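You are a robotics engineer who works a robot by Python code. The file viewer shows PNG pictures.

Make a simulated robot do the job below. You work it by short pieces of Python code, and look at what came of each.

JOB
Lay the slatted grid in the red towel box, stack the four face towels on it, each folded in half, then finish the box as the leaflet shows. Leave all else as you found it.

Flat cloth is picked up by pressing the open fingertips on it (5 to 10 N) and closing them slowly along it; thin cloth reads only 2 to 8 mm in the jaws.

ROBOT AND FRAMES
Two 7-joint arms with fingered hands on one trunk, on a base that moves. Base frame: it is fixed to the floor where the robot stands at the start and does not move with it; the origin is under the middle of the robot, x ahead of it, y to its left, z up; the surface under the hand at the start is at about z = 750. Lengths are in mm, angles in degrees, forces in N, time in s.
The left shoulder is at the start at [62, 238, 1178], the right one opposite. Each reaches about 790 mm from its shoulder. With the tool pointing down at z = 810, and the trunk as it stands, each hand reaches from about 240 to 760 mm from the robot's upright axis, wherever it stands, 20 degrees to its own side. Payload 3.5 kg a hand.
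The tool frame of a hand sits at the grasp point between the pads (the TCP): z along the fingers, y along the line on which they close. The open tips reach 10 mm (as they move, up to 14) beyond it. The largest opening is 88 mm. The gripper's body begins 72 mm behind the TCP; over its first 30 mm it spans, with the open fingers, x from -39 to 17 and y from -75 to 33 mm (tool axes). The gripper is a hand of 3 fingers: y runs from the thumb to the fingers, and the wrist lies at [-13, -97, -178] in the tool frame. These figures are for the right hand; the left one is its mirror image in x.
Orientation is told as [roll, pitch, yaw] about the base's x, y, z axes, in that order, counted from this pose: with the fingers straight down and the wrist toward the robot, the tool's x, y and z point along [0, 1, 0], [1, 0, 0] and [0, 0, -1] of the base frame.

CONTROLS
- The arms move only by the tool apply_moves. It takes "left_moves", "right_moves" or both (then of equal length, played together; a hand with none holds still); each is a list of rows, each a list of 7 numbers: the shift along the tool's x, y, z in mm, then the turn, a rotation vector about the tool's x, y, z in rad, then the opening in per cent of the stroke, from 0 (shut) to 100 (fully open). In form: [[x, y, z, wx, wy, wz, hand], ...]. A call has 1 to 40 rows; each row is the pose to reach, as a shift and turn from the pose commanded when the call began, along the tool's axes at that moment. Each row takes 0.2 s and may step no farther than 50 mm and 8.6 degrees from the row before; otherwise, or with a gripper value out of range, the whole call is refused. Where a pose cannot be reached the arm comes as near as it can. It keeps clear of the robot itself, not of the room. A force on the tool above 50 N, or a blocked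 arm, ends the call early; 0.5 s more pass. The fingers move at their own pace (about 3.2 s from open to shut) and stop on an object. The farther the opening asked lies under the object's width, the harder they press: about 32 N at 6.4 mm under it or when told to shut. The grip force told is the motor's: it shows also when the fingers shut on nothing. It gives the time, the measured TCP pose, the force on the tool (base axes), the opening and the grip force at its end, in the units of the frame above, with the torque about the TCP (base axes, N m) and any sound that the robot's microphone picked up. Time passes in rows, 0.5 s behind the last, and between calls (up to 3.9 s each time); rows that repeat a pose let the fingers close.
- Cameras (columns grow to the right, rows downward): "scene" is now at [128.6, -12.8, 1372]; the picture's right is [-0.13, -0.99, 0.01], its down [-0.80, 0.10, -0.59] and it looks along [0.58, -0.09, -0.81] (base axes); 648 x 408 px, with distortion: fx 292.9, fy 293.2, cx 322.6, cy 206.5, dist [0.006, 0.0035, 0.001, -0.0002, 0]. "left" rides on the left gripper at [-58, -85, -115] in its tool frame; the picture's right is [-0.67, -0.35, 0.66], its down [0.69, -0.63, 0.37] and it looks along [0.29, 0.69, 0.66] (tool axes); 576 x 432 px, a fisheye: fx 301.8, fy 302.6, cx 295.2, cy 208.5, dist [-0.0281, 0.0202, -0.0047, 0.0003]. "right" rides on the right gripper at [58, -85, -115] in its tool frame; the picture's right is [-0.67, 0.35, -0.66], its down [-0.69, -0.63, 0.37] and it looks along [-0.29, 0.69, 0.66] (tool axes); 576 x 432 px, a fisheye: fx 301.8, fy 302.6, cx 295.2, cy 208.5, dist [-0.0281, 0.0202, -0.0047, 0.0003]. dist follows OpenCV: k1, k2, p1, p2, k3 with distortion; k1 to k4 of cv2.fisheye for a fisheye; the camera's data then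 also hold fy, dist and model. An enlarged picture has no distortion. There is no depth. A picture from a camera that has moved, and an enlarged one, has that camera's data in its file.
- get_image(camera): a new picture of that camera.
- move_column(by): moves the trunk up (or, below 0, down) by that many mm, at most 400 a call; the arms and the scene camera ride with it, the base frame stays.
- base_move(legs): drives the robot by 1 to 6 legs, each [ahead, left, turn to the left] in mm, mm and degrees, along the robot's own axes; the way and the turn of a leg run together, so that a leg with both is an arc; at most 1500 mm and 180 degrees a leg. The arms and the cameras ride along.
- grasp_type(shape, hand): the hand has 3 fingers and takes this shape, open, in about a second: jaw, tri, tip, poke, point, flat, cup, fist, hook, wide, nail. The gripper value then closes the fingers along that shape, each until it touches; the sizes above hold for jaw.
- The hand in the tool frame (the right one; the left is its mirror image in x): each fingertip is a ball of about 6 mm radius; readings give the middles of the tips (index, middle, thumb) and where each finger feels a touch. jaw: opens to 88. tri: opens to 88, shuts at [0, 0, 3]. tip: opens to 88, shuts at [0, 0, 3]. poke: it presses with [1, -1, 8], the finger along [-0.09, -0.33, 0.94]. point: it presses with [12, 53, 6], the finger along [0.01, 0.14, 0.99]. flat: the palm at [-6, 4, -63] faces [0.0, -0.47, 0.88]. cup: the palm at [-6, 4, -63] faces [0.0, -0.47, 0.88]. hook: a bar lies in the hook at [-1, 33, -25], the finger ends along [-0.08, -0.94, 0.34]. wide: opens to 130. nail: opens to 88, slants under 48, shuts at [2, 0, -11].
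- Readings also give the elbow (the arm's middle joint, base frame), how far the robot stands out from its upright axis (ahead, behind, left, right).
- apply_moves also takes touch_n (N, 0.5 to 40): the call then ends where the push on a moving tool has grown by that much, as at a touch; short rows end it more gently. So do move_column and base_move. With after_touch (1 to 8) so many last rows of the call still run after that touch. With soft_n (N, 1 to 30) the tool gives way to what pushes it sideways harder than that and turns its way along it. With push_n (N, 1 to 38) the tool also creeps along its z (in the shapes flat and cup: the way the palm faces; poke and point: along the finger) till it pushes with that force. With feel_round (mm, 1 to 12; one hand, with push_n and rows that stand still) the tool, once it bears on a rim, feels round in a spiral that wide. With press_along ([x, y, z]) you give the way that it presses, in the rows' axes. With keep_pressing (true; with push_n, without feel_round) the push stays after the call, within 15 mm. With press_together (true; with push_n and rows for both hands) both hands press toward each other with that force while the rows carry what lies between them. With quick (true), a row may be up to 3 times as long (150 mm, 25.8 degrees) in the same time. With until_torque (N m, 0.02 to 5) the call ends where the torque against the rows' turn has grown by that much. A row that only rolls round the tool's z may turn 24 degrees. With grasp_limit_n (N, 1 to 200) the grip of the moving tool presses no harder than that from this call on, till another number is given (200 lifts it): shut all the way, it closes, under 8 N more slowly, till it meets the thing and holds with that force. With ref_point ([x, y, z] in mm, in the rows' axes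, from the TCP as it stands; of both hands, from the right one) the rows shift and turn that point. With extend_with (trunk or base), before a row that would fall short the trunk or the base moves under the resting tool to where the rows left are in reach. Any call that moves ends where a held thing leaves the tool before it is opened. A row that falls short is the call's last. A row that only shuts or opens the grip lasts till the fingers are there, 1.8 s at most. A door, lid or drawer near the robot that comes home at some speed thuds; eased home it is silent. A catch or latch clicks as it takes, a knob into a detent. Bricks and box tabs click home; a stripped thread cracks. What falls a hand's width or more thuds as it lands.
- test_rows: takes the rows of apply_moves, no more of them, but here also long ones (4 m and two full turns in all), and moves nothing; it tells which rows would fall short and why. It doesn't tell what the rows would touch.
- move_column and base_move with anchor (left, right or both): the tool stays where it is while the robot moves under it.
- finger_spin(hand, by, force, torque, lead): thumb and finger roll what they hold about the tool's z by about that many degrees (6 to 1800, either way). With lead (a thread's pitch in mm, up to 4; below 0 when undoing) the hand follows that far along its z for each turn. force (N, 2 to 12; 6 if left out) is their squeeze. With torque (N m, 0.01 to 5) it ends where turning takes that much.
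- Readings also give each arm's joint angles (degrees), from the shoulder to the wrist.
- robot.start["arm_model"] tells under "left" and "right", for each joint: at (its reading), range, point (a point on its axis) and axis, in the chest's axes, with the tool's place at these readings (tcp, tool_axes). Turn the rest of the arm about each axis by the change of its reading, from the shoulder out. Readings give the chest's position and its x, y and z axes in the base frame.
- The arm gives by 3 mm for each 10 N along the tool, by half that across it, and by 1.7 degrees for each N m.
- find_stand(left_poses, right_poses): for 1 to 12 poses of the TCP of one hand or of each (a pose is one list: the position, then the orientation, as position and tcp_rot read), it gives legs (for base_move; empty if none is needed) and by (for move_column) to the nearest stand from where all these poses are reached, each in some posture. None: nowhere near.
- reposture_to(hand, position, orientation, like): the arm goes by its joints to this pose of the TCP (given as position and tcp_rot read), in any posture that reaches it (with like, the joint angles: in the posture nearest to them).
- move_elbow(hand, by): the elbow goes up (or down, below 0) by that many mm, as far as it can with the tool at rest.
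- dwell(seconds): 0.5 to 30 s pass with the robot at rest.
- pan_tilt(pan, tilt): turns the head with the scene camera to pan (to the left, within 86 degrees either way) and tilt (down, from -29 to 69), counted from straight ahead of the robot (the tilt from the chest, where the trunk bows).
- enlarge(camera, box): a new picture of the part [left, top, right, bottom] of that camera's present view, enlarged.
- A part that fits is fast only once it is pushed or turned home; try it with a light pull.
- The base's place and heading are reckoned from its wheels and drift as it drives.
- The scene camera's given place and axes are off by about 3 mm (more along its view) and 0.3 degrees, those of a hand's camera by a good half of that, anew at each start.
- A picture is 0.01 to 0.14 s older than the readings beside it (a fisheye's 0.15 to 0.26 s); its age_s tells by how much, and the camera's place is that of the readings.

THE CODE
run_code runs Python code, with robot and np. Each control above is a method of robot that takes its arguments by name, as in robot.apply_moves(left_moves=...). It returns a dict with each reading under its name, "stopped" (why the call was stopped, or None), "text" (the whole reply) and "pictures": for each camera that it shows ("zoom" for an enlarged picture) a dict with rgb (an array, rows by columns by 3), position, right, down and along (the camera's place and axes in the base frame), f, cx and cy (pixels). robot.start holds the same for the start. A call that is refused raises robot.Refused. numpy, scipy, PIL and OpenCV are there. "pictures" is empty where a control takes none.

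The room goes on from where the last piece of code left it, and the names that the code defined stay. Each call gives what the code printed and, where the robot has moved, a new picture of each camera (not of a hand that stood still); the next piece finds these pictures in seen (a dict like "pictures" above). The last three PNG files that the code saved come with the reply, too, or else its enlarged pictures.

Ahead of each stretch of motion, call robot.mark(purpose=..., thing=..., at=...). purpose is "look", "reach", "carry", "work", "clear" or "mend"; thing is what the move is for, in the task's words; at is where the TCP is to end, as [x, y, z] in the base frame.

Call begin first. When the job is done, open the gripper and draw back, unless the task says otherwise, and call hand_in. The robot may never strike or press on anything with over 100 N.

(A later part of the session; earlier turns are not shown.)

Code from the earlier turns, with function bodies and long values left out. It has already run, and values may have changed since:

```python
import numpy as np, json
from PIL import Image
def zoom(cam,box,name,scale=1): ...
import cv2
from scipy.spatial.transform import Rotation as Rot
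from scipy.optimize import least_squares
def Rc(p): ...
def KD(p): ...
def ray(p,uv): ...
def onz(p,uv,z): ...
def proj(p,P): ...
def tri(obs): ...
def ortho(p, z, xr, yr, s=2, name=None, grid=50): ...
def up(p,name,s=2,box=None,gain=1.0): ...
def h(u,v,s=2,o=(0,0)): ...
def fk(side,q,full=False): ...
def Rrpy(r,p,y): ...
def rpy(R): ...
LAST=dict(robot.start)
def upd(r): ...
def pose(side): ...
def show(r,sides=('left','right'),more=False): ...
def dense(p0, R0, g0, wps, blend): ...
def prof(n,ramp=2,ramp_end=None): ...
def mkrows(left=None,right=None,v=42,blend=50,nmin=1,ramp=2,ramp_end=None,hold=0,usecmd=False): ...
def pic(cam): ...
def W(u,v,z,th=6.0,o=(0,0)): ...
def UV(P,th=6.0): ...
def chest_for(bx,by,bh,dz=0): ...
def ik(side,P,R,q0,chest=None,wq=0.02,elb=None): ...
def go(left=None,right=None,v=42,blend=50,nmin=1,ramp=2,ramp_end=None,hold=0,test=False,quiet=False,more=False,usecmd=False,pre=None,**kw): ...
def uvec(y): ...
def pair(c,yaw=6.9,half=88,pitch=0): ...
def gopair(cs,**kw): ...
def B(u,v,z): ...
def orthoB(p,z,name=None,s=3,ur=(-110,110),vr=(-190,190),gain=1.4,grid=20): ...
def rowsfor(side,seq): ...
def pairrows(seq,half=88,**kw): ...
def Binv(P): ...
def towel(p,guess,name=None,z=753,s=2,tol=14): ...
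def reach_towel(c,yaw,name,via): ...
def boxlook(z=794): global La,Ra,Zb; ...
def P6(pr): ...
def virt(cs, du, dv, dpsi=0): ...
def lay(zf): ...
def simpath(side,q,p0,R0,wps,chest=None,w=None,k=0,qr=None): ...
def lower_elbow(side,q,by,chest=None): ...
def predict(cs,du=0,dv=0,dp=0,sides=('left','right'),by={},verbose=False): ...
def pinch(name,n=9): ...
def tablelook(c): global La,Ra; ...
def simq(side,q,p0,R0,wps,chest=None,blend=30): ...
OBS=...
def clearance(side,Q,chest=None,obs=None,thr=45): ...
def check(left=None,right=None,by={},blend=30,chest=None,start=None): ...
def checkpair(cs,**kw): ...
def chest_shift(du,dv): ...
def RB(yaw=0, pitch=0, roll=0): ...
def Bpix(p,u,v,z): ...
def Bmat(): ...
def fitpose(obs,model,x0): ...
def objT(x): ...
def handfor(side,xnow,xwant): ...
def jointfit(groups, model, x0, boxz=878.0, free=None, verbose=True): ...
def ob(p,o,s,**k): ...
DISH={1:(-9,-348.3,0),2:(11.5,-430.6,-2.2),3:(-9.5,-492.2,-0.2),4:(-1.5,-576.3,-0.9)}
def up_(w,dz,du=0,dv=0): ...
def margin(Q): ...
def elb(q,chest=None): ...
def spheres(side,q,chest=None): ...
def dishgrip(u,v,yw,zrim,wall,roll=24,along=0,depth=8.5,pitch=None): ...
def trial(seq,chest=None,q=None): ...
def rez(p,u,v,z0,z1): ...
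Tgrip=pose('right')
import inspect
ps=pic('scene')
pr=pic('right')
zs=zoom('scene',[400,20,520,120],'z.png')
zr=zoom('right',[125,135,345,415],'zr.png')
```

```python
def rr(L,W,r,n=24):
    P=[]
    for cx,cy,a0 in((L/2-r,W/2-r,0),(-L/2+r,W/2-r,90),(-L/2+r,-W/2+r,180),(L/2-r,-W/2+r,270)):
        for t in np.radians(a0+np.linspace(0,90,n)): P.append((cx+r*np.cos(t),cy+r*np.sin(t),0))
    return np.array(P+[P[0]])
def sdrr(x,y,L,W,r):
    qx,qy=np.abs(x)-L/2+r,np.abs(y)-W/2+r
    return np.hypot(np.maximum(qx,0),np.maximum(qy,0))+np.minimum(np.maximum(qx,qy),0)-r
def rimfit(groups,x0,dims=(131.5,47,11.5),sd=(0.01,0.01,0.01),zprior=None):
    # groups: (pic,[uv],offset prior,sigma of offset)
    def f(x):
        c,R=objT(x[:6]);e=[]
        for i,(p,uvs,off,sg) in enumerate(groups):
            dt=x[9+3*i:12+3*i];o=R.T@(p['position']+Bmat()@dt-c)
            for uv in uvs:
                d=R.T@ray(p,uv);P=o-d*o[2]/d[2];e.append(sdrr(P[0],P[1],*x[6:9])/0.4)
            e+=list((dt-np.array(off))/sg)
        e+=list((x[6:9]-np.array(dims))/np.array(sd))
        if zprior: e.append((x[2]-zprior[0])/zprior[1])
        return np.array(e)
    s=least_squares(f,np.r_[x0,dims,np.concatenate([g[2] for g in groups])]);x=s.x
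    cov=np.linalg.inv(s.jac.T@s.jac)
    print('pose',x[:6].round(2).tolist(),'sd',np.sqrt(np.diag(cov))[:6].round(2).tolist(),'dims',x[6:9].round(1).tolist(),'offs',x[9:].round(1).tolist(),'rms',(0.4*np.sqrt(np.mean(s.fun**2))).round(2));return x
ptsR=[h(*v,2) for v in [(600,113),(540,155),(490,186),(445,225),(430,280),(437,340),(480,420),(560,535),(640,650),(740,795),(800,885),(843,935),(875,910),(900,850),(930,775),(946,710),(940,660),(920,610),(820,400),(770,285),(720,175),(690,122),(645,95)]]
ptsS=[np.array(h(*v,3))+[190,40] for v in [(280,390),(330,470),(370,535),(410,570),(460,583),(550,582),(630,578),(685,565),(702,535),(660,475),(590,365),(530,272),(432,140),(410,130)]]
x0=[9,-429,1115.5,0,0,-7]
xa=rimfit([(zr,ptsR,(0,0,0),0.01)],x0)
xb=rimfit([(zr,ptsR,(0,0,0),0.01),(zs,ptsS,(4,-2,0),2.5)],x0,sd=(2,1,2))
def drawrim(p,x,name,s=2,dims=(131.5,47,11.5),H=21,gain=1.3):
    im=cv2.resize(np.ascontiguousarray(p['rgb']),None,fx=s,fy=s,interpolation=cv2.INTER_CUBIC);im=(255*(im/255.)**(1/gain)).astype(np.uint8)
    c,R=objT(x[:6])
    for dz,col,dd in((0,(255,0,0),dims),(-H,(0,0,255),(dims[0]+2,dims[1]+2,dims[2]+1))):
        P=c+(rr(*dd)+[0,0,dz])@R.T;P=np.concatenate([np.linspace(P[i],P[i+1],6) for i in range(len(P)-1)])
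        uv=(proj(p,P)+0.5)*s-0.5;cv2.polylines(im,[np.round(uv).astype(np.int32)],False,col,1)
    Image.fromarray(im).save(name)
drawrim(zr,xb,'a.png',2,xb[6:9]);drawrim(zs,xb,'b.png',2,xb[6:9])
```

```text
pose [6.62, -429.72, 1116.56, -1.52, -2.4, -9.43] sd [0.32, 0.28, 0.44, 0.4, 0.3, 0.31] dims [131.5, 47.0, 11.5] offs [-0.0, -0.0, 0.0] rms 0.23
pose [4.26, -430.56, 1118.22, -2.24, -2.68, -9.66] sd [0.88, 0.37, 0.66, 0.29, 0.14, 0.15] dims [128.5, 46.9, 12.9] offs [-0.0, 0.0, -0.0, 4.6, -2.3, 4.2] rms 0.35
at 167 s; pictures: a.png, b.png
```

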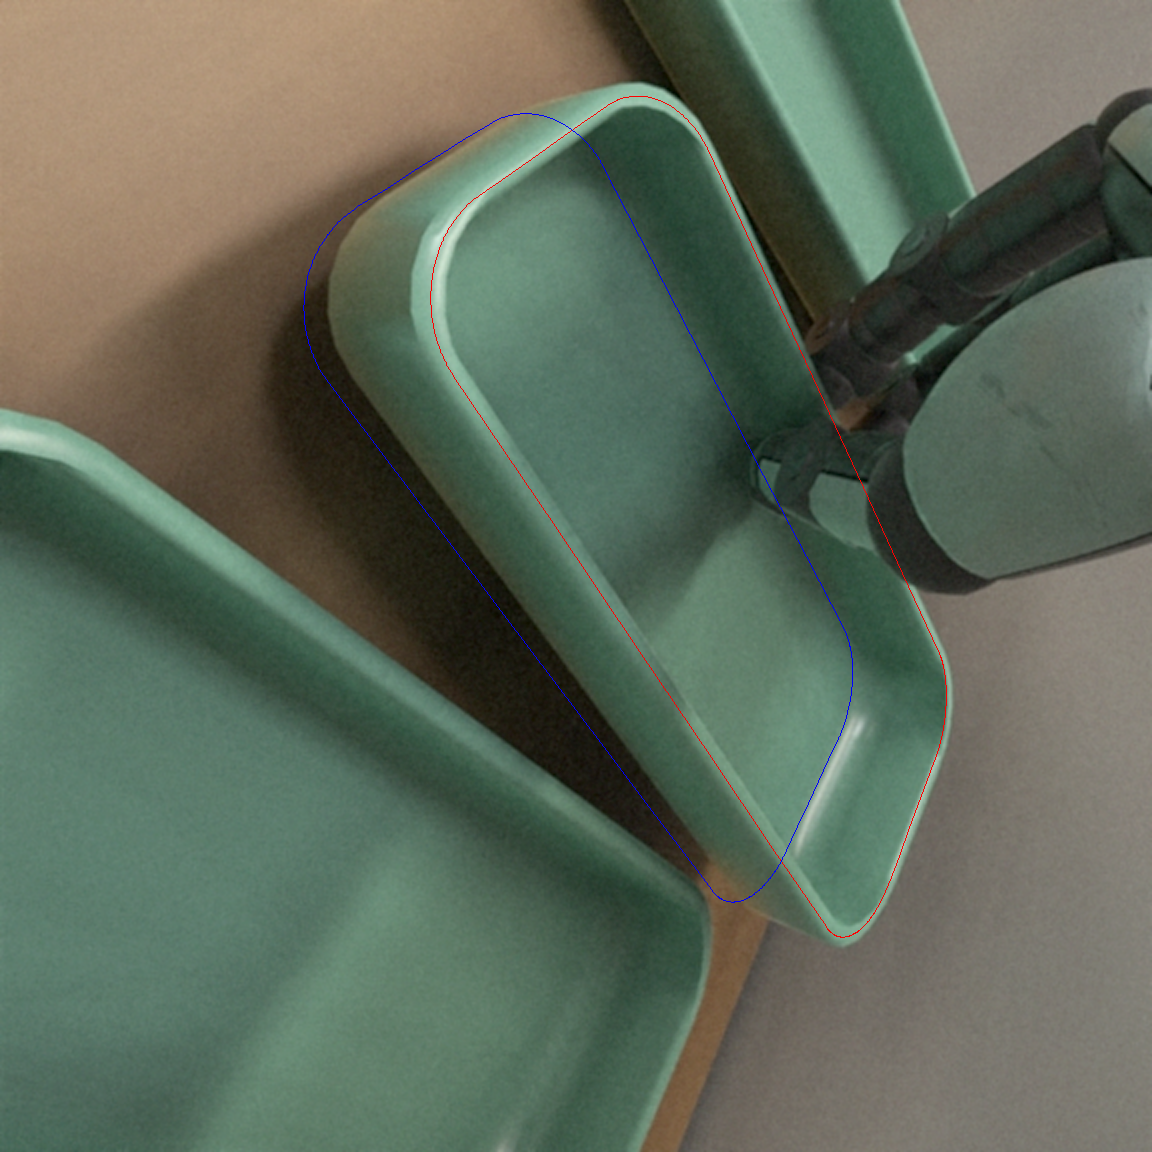

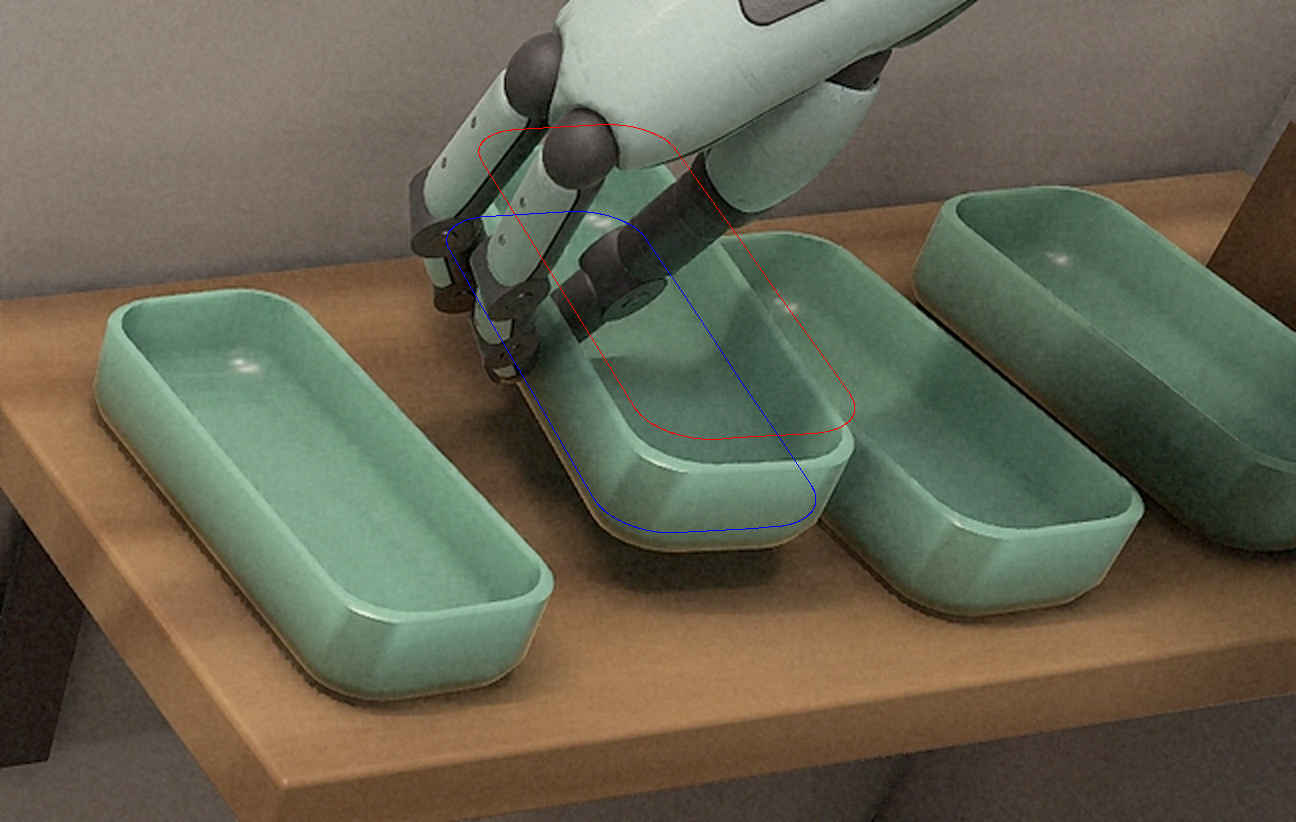

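```python
p1=[h(*v,2) for v in [(120,310),(150,296),(200,293),(250,292),(285,303),(350,369),(450,473),(535,560),(549,585),(530,598),(470,608),(410,618),(370,614),(345,598),(280,520),(200,425),(130,345),(114,322)]]
for zz in(1101.5,1103):
    x1=rimfit([(zs,p1,(4.6,-2.3,4.2),0.01)],[-9,-348,1101.5,0,0,0],sd=(20,20,20),zprior=(zz,0.05))
zr1=zoom('right',[200,40,350,240],'zr1.png');up(zr1,'zr1.png',2,gain=1.3)
zs=zoom('scene',[385,30,475,115],'z.png');up(zs,'z.png',2,gain=1.3)
```

```text
pose [-6.64, -347.55, 1101.5, -1.7, 2.98, -2.4] sd [0.62, 0.16, 0.05, 1.2, 1.64, 1.9] dims [146.6, 44.0, 12.5] offs [4.6, -2.3, 4.2] rms 0.47
pose [-9.05, -345.86, 1103.0, -1.71, 3.0, -2.43] sd [0.62, 0.16, 0.05, 1.21, 1.65, 1.91] dims [145.9, 43.7, 12.4] offs [4.6, -2.3, 4.2] rms 0.47
at 167 s; pictures: zr1.png, z.png
```

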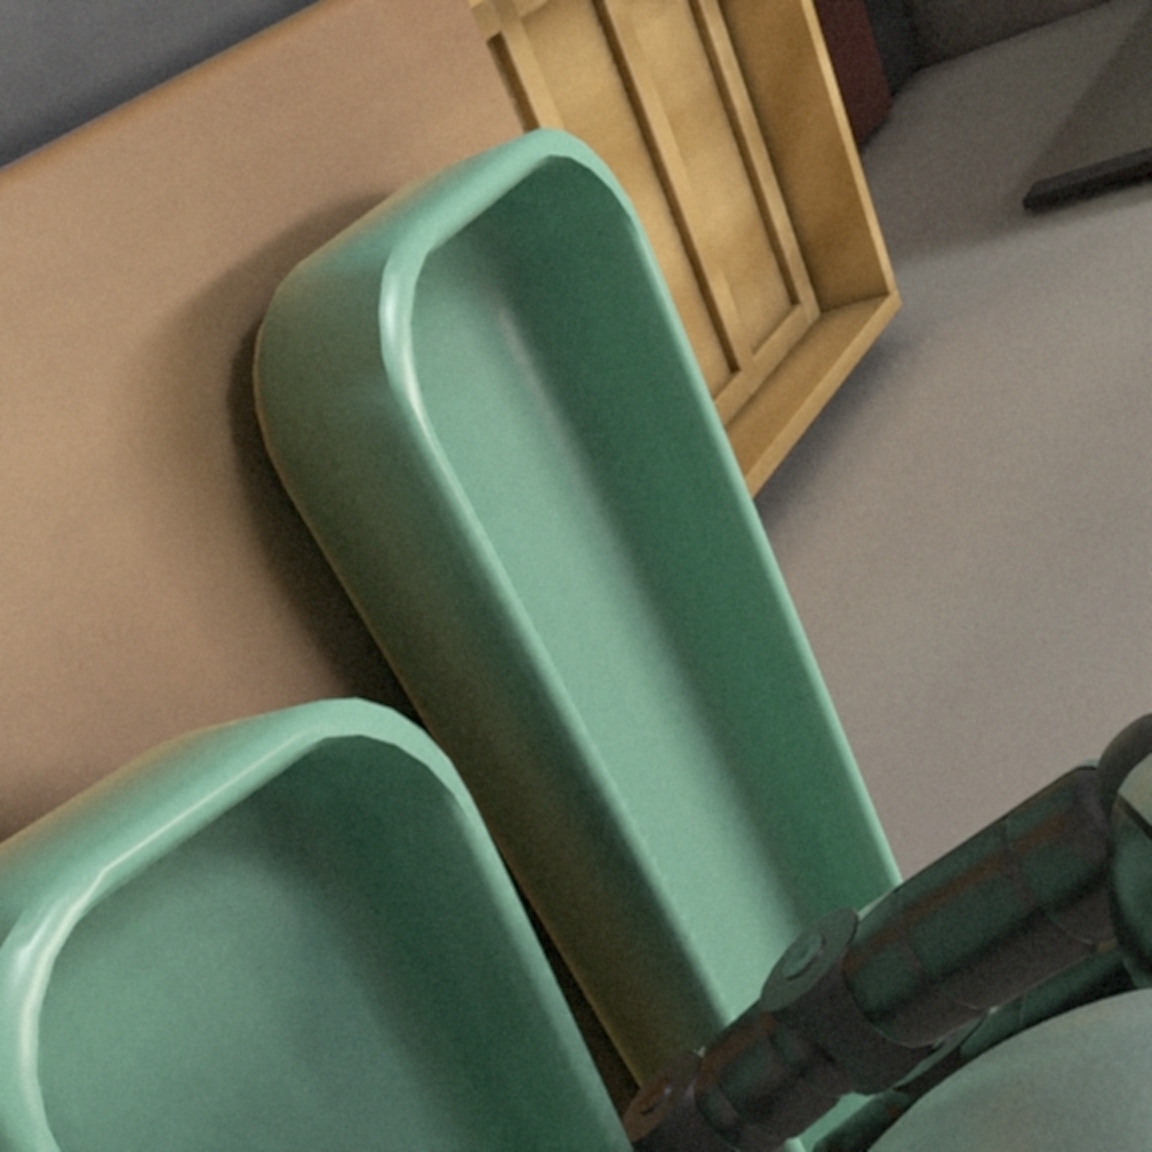

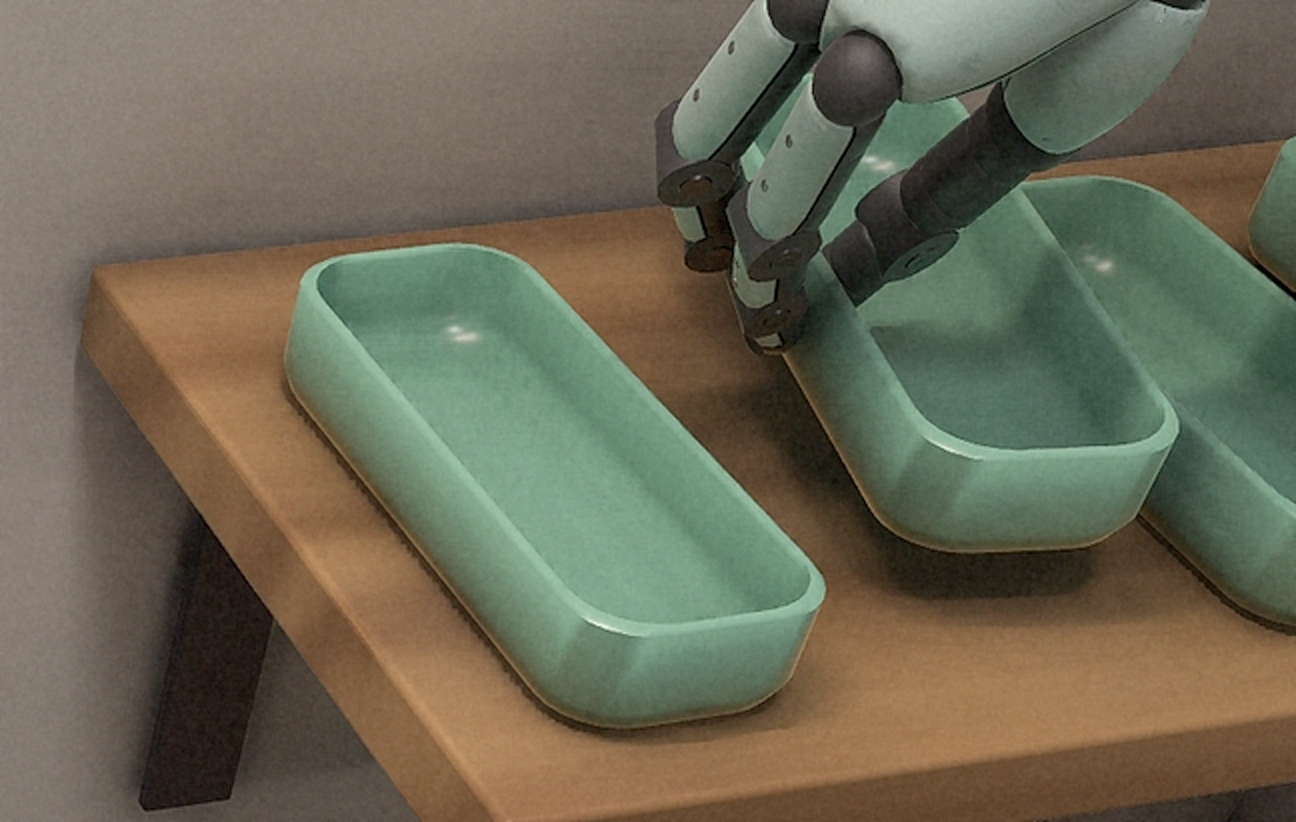

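```python
src=inspect.getsource(rimfit).replace("zprior=None):","zprior=None,flat=False):").replace("        return np.array(e)\n","        if flat: e+=list(x[3:5]/0.02)\n        return np.array(e)\n")
exec(src)
p1s=[h(*v,2) for v in [(311,278),(335,260),(400,251),(460,246),(505,255),(530,270),(600,345),(700,457),(795,560),(818,590),(800,607),(750,619),(690,627),(640,630),(600,620),(570,594),(480,482),(400,385),(330,305)]]
p1r=[h(*v,2) for v in [(550,143),(585,155),(625,200),(680,340),(760,535),(850,760),(895,880),(720,1020),(620,820),(520,620),(430,440),(400,360),(398,290),(425,240),(480,198),(520,166)]]
for zz in(1101.5,1103):
    x1=rimfit([(zs,p1s,(4.6,-2.3,4.2),0.01)],[-9,-348,1101.5,0,0,0],sd=(20,20,20),zprior=(zz,0.05),flat=True)
    x1=rimfit([(zr1,p1r,(0,0,0),0.01)],[-9,-348,1101.5,0,0,0],sd=(0.01,20,20),zprior=(zz,0.05),flat=True)
x1=rimfit([(zr1,p1r,(0,0,0),0.01),(zs,p1s,(4.6,-2.3,4.2),1.5)],[-9,-348,1101.5,0,0,0],sd=(20,20,20),flat=True)
```

```text
pose [-8.02, -348.34, 1101.5, 0.0, 0.0, 0.31] sd [0.17, 0.13, 0.05, 0.02, 0.02, 0.16] dims [132.8, 45.0, 10.9] offs [4.6, -2.3, 4.2] rms 0.27
pose [-10.05, -342.47, 1101.5, 0.0, -0.0, 0.43] sd [0.22, 0.16, 0.05, 0.02, 0.02, 0.23] dims [131.5, 48.6, 13.1] offs [0.0, -0.0, -0.0] rms 0.25
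pose [-10.43, -346.65, 1103.0, 0.0, 0.0, 0.31] sd [0.17, 0.13, 0.05, 0.02, 0.02, 0.16] dims [132.1, 44.7, 10.9] offs [4.6, -2.3, 4.2] rms 0.27
pose [-10.36, -344.57, 1103.0, 0.0, -0.0, 0.43] sd [0.22, 0.16, 0.05, 0.02, 0.02, 0.23] dims [131.5, 47.8, 12.9] offs [-0.0, 0.0, -0.0] rms 0.25
pose [-10.58, -349.86, 1106.8, 0.01, -0.0, 0.39] sd [0.33, 0.81, 0.57, 0.02, 0.02, 0.14] dims [132.5, 45.4, 11.6] offs [0.0, 0.0, -0.0, 3.7, -5.0, 8.5] rms 0.38
at 167 s; pictures: none, as the robot has not moved
```

```python
xd=np.array([6,-430,1117.3,-1.8,-2.5,-9.5])
t=handfor('right',xd,[0,-100.5,905.3,0,0,0]);print(Binv(t[0]),rpy(t[1]))
p,R=pose('right')
way=[(p+[0,0,20],R,0),(B(-8,-200,1128),t[1],0),(*up_(t,90),0),(*up_(t,32),0)]
check(right=[w[:2] for w in way]+[t])
go(right=way,test=True)
```

```text
[ -1.6 -75.9 898.8] [-21.7   2.6 102.4]
right n 50 q end [ 62.2  35.2 -47.9  77.5  99.1 -69.8 -43.2] limit margin 26.0 j 5 {'Rshelf': (12, 'fore', 46)}
13 rows: every row is in reach
right fingertips at the last pose, as now bent (base frame): [[618.0, 79.0, 926.0], [632.0, 81.0, 932.0], [624.0, 70.0, 928.0]]
at 167 s; pictures: scene
```

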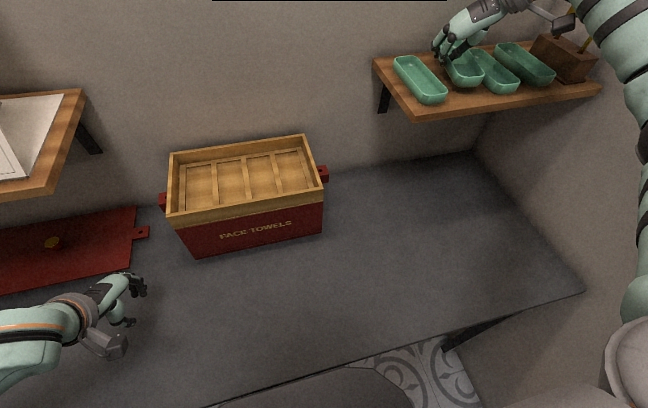

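```python
print(OBS)
for by in(0,-30,-60,30):
    o=check(right=[w[:2] for w in way]+[t],by={'right':by} if by else {})
    print([ (n,Binv(c).round().tolist(),r) for c,r,n in spheres('right',o['right'])][:12])
```

```text
{'Lshelf': ((-137, 226, 1058), (110, 720, 1078)), 'leaflet': ((-137, 260, 1078), (110, 720, 1400)), 'Rshelf': ((-93, -700, 1056), (110, -295, 1076)), 'Lwall': ((-900, 680, 0), (110, 900, 2000)), 'Rwall': ((-900, -900, 0), (110, -692, 2000)), 'back': ((98, -900, 0), (300, 900, 2000)), 'table': ((-384, -900, 720), (110, 900, 750)), 'block': ((-70, -671, 1074), (43, -629, 1121)), 'pins': ((-52, -658, 1121), (26, -640, 1177))}
right n 50 q end [ 62.2  35.2 -47.9  77.5  99.1 -69.8 -43.2] limit margin 26.0 j 5 {'Rshelf': (12, 'fore', 46)}
[('elbow', [-266.0, -355.0, 1058.0], 66), ('wrist', [-46.0, -170.0, 1073.0], 56), ('upper', [-450.0, -288.0, 1141.0], 58), ('upper', [-404.0, -305.0, 1120.0], 58), ('upper', [-358.0, -321.0, 1099.0], 58), ('upper', [-312.0, -338.0, 1078.0], 58), ('upper', [-266.0, -355.0, 1058.0], 58), ('fore', [-224.0, -348.0, 1048.0], 46), ('fore', [-203.0, -328.0, 1051.0], 46), ('fore', [-183.0, -307.0, 1054.0], 46), ('fore', [-162.0, -287.0, 1056.0], 42), ('fore', [-142.0, -266.0, 1059.0], 42)]
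right n 50 q end [ 55.7  27.2 -32.7  77.1  92.1 -82.9 -41.9] limit margin 32.0 j 5 {'Rshelf': (20, 'fore', 43)}
[('elbow', [-279.0, -330.0, 1018.0], 66), ('wrist', [-46.0, -170.0, 1073.0], 56), ('upper', [-455.0, -280.0, 1127.0], 58), ('upper', [-411.0, -292.0, 1100.0], 58), ('upper', [-367.0, -305.0, 1073.0], 58), ('upper', [-323.0, -317.0, 1046.0], 58), ('upper', [-279.0, -330.0, 1018.0], 58), ('fore', [-237.0, -323.0, 1009.0], 46), ('fore', [-215.0, -306.0, 1016.0], 46), ('fore', [-193.0, -288.0, 1023.0], 46), ('fore', [-171.0, -270.0, 1031.0], 42), ('fore', [-149.0, -253.0, 1038.0], 42)]
right n 50 q end [ 50.6  15.  -14.8  76.8  83.3 -98.7 -42.6] limit margin 32.0 j 6 {'Rshelf': (28, 'fore', 35)}
[('elbow', [-295.0, -283.0, 983.0], 66), ('wrist', [-46.0, -170.0, 1073.0], 56), ('upper', [-461.0, -264.0, 1113.0], 58), ('upper', [-420.0, -269.0, 1081.0], 58), ('upper', [-378.0, -273.0, 1048.0], 58), ('upper', [-336.0, -278.0, 1015.0], 58), ('upper', [-295.0, -283.0, 983.0], 58), ('fore', [-252.0, -276.0, 972.0], 46), ('fore', [-229.0, -264.0, 984.0], 46), ('fore', [-205.0, -252.0, 995.0], 46), ('fore', [-181.0, -239.0, 1007.0], 42), ('fore', [-157.0, -227.0, 1019.0], 42)]
right n 50 q end [ 70.4  40.8 -63.7  77.8 106.6 -57.2 -46.1] limit margin 18.0 j 5 {'Rshelf': (6, 'fore', 49)}
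[('elbow', [-254.0, -366.0, 1100.0], 66), ('wrist', [-46.0, -170.0, 1073.0], 56), ('upper', [-445.0, -291.0, 1158.0], 58), ('upper', [-397.0, -310.0, 1143.0], 58), ('upper', [-350.0, -329.0, 1129.0], 58), ('upper', [-302.0, -348.0, 1115.0], 58), ('upper', [-254.0, -366.0, 1100.0], 58), ('fore', [-212.0, -360.0, 1091.0], 46), ('fore', [-193.0, -338.0, 1089.0], 46), ('fore', [-174.0, -316.0, 1087.0], 46), ('fore', [-154.0, -294.0, 1085.0], 42), ('fore', [-135.0, -273.0, 1082.0], 42)]
at 167 s; pictures: none, as the robot has not moved
```

```python
t=handfor('right',xd,[0,-100,905.3,0,0,-0.8])
way=[(p+[0,0,20],R,0),(B(-14,-195,1128),t[1],0),(*up_(t,130,-8,8),0),(*up_(t,70),0),(*up_(t,42),0)]
check(right=[w[:2] for w in way]+[t])
robot.mark(purpose='carry',thing='first green dish',at=t[0].round().tolist())
DH=(np.array(objT(xd)[0]),objT(xd)[1],*pose('right'))
r=go(right=way,v=36,more=True)
def held(DH,side='right'):
    c,Ro,p0,R0=DH;p,R=pose(side);D=R@R0.T
    return np.r_[Binv(p+D@(c-p0)),Rot.from_matrix(Bmat().T@D@Ro).as_euler('xyz',degrees=True)]
print(held(DH))
zr=zoom('right',[125,135,345,415],'zr.png');drawrim(zr,held(DH),'zr.png',2,(132,46,11.5))
zs=zoom('scene',[220,110,340,210],'zs.png',2)
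```

```text
right n 52 q end [ 62.3  35.3 -48.3  77.8  98.4 -69.2 -42.1] limit margin 26.0 j 5 {'Rshelf': (12, 'fore', 48)}
t 170.7 stopped: None
  right [622.7, 75.3, 939.8] [-21.8, 2.9, 101.5] F [-0.3, 1.1, -2.2] M [-0.15, -0.07, 0.15] open 1.2 gf 20.1 elb [398.0, -239.0, 1079.0]
    q [65.7, 37.7, -47.2, 81.5, 100.8, -73.7, -36.4] tips [[4.8, 3.2, 2.1], [-8.5, 5.1, 2.7], [-2.3, -6.2, 2.0]]
  > right_touch: [[4.0, -0.3, 2.0], [-9.2, 1.9, 3.3], [-2.4, -2.9, 2.4]]
  > right joints allow a turn about the tool's z of: [150.0, -200.0]
[   0.5 -100.9  946.4   -0.3   -0.1   -0.9]
at 171 s; pictures: scene, right, zr.png, zs.png
```

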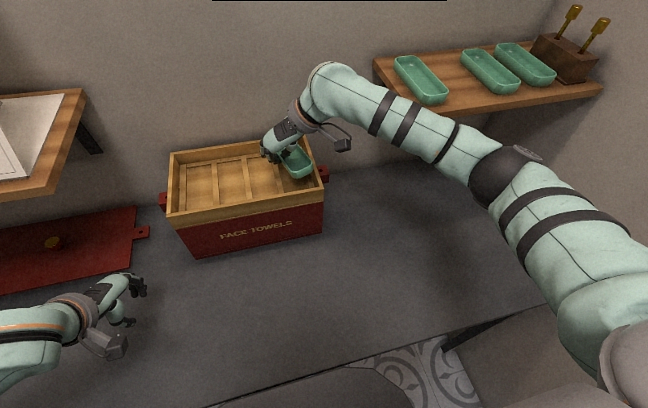

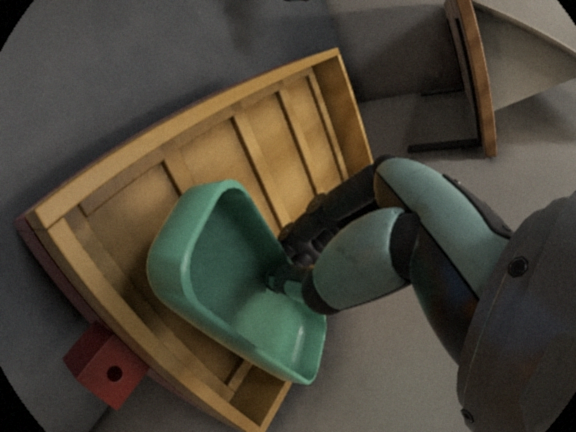

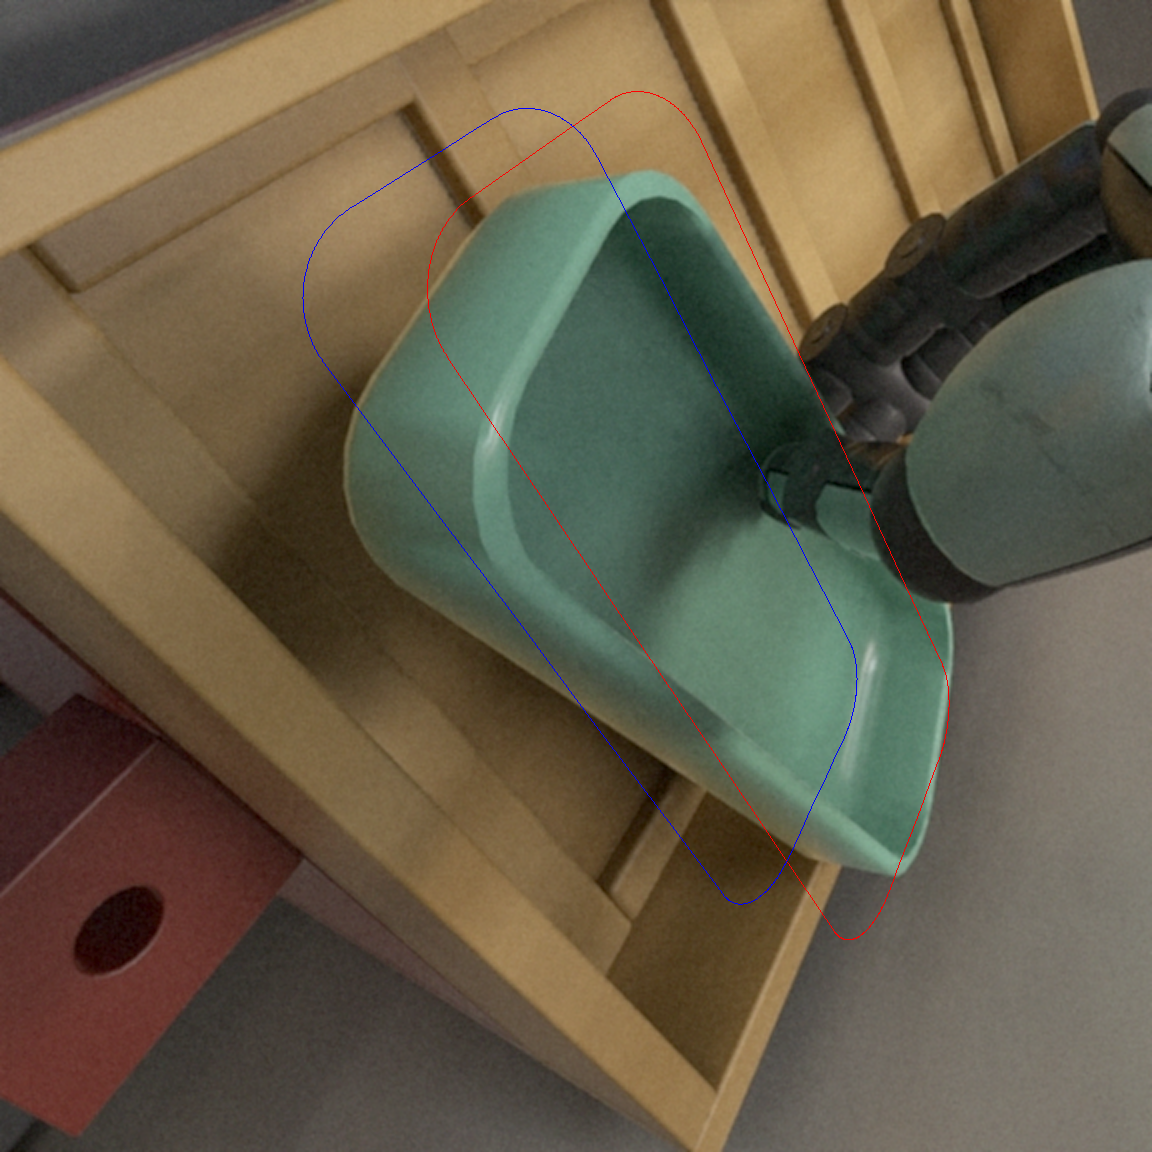

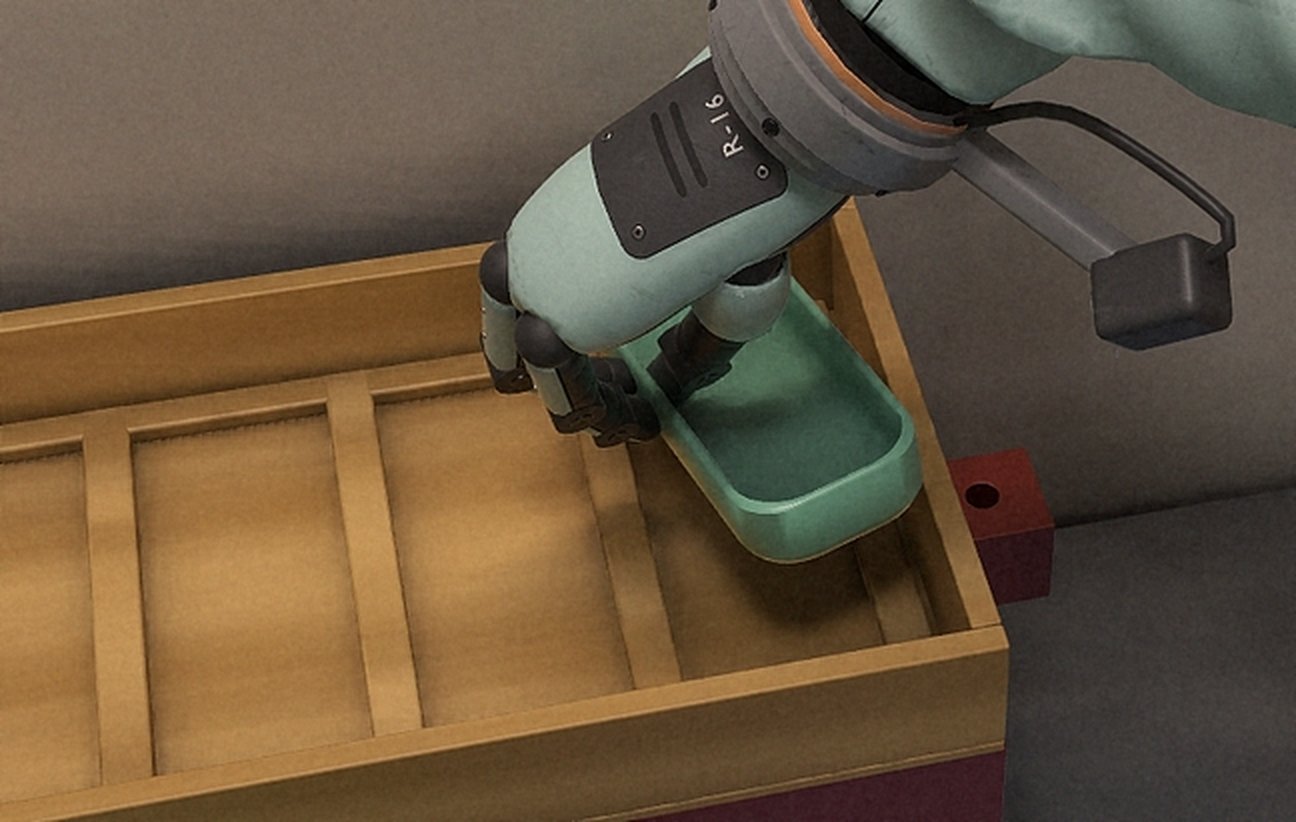

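```python
ptsR=[h(*v,2) for v in [(650,184),(690,198),(735,260),(780,335),(820,405),(950,640),(944,720),(932,790),(915,845),(897,865),(850,835),(760,765),(660,680),(570,612),(510,560),(492,490),(497,420),(520,365),(565,285),(610,205)]]
ptsS=[h(*v,2) for v in [(625,350),(680,415),(725,485),(750,505),(790,503),(840,482),(885,458),(907,435),(903,412),(860,358),(800,290)]]
xn_=rimfit([(zr,ptsR,(0,0,0),0.01)],[0,-100,950,-20,0,0],dims=(132,46,11.5))
xn2=rimfit([(zr,ptsR,(0,0,0),0.01),(zs,ptsS,(3,0,3),3)],xn_[:6],dims=(132,46,11.5))
drawrim(zr,xn2,'zr.png',2,(132,46,11.5),H=22)
print(r['text'])
orthoB(seen['right'],886.5,'o1.png',s=4,ur=(-100,100),vr=(-170,60),grid=10)
```

```text
pose [7.57, -100.14, 950.13, -6.13, 6.37, 13.4] sd [0.38, 0.29, 0.41, 0.3, 0.2, 0.26] dims [132.0, 46.0, 11.5] offs [-0.0, -0.0, 0.0] rms 0.5
pose [7.17, -100.36, 950.55, -6.53, 6.56, 13.64] sd [0.32, 0.26, 0.34, 0.27, 0.16, 0.19] dims [132.0, 46.0, 11.5] offs [-0.0, 0.0, 0.0, 5.7, -1.2, -1.1] rms 0.5
time_s: 170.7
left_position: [376.7, 346.6, 850.0]
left_tcp_rot: [-0.1, 0.0, -3.3]
left_wrist_force: [0.4, -0.6, 0.2]
left_moment: [0.18, 0.12, -0.14]
left_opening: 34.0
left_grasp_force: 0.1
left_shape: jaw
left_fingertips: [[-5.8, 23.0, 2.8], [9.5, 23.8, 3.2], [0.3, -23.9, 2.6]]
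left_joint angles: [14.5, 64.2, -33.6, 137.5, 49.1, -83.2, 78.9]
left_elbow: [89.0, 581.0, 1030.0]
right_position: [622.7, 75.3, 939.8]
right_tcp_rot: [-21.8, 2.9, 101.5]
right_wrist_force: [-0.3, 1.1, -2.2]
right_moment: [-0.15, -0.07, 0.15]
right_opening: 1.2
right_grasp_force: 20.1
right_shape: jaw
right_fingertips: [[4.8, 3.2, 2.1], [-8.5, 5.1, 2.7], [-2.3, -6.2, 2.0]]
right_touch: [[4.0, -0.3, 2.0], [-9.2, 1.9, 3.3], [-2.4, -2.9, 2.4]]
right_joint angles: [65.7, 37.7, -47.2, 81.5, 100.8, -73.7, -36.4]
right_elbow: [398.0, -239.0, 1079.0]
right joints allow a turn about the tool's z of: [150.0, -200.0]
trunk travel left (down, up): [-251.0, 204.0]
robot x, y, heading: [40.4, 69.7, 6.6]
stands out: [600.0, 260.0, 570.0, 420.0]
chest position: [42.8, 72.6, 1174.3]
chest axes: [[0.9872, 0.1119, -0.114], [-0.1127, 0.9936, -0.0006], [0.1132, 0.0135, 0.9935]]
head pan, tilt: [-15.1, 46.9]
at 171 s; pictures: zr.png, o1.png
```

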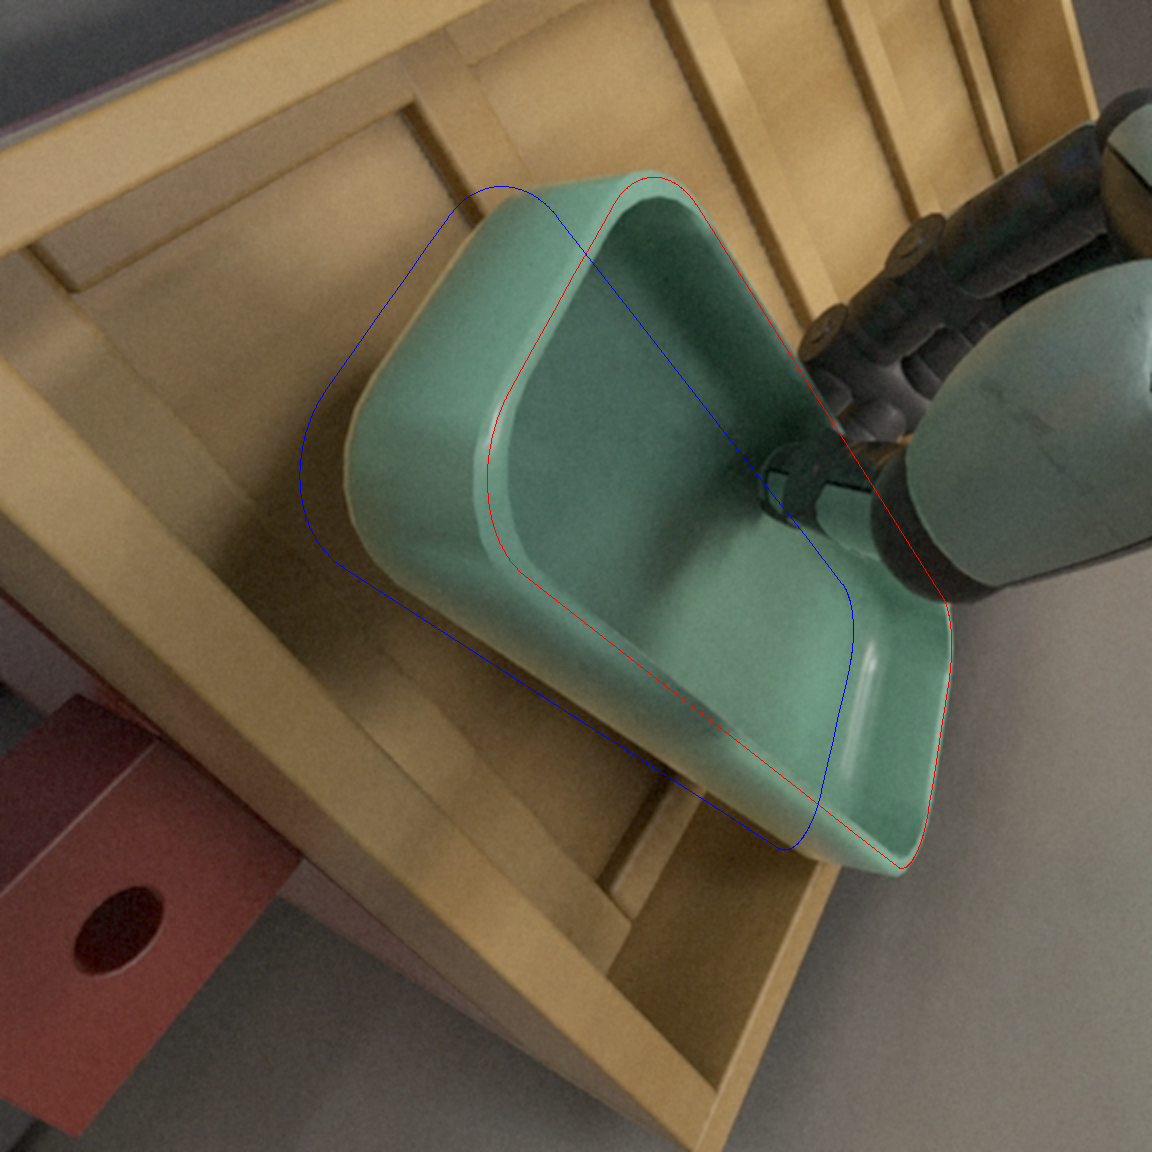

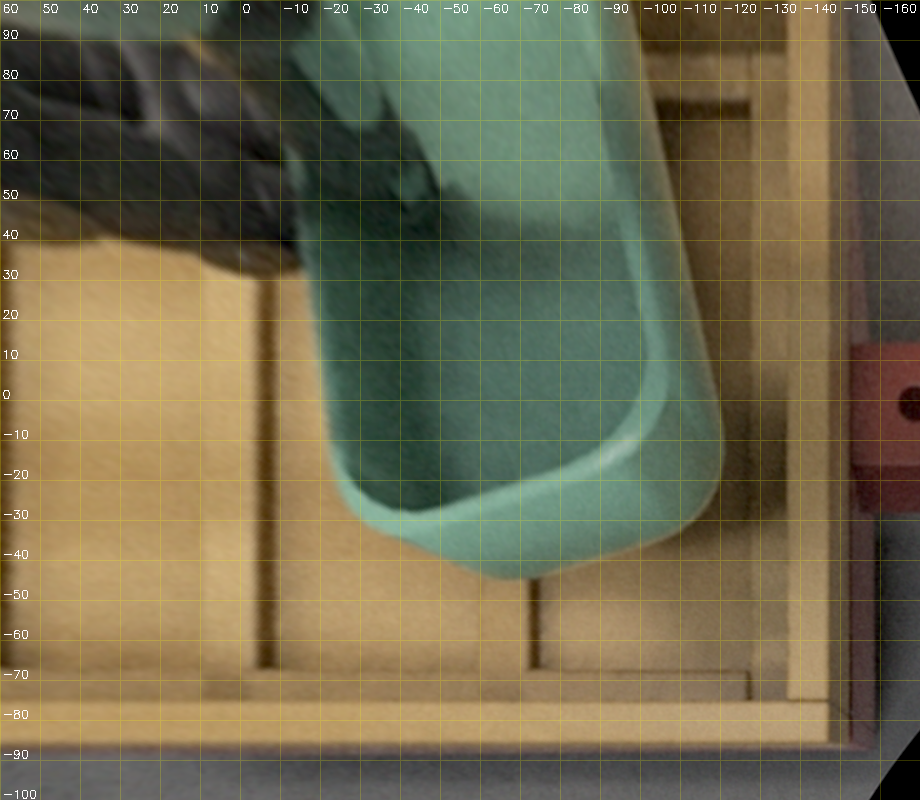

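```python
zr2=zoom('right',[125,135,345,415],'zr.png');print('change',np.abs(zr2['rgb'].astype(float)-zr['rgb']).mean())
xd=xn2[:6];DH=(*objT(xd),*pose('right'))
t=handfor('right',xd,[2,-100.5,905.3,0,0,0]);print(Binv(t[0]),rpy(t[1]))
for tp in LAST['right_fingertips']: print(Binv(t[0]+t[1]@np.array(tp)))
way=[(*up_(t,32),0),(*up_(t,11),0)]
check(right=[w[:2] for w in way]+[t])
r=go(right=way,v=14,blend=10,more=True)
print(held(DH))
zr=zoom('right',[125,135,345,415],'zr.png');drawrim(zr,held(DH),'zr.png',2,(132,46,11.5))
zs=zoom('scene',[220,110,340,210],'zs.png',2)
```

```text
change 4.257751213670267
[  1.3 -74.2 897.3] [-27.3  -4.6  87.6]
[ -1.5 -70.2 893.5]
[ 10.7 -70.7 899.2]
[  3.2 -80.7 896.1]
right n 14 q end [ 55.   37.1 -46.   88.2  77.  -56.5 -25.4] limit margin 54.0 j 4 {'Rshelf': (13, 'fore', 0)}
t 173.3 stopped: None
  right [624.3, 78.2, 908.4] [-27.0, -4.6, 87.5] F [-1.0, 1.6, -2.1] M [-0.1, -0.01, 0.02] open 1.2 gf 20.1 elb [373.0, -256.0, 1038.0]
    q [56.2, 37.8, -46.0, 89.7, 77.7, -58.1, -23.0] tips [[4.8, 3.2, 2.1], [-8.5, 5.1, 2.7], [-0.5, -5.7, 1.6]]
  > right_touch: [[4.5, 0.3, 1.7], [-8.8, 0.9, 2.7], [-0.1, -2.8, 1.7]]
  > right joints allow a turn about the tool's z of: [110.0, -230.0]
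[  2.  -99.9 916.3   0.1   0.3  -0. ]
at 173 s; pictures: scene, right, zr.png, zs.png
```

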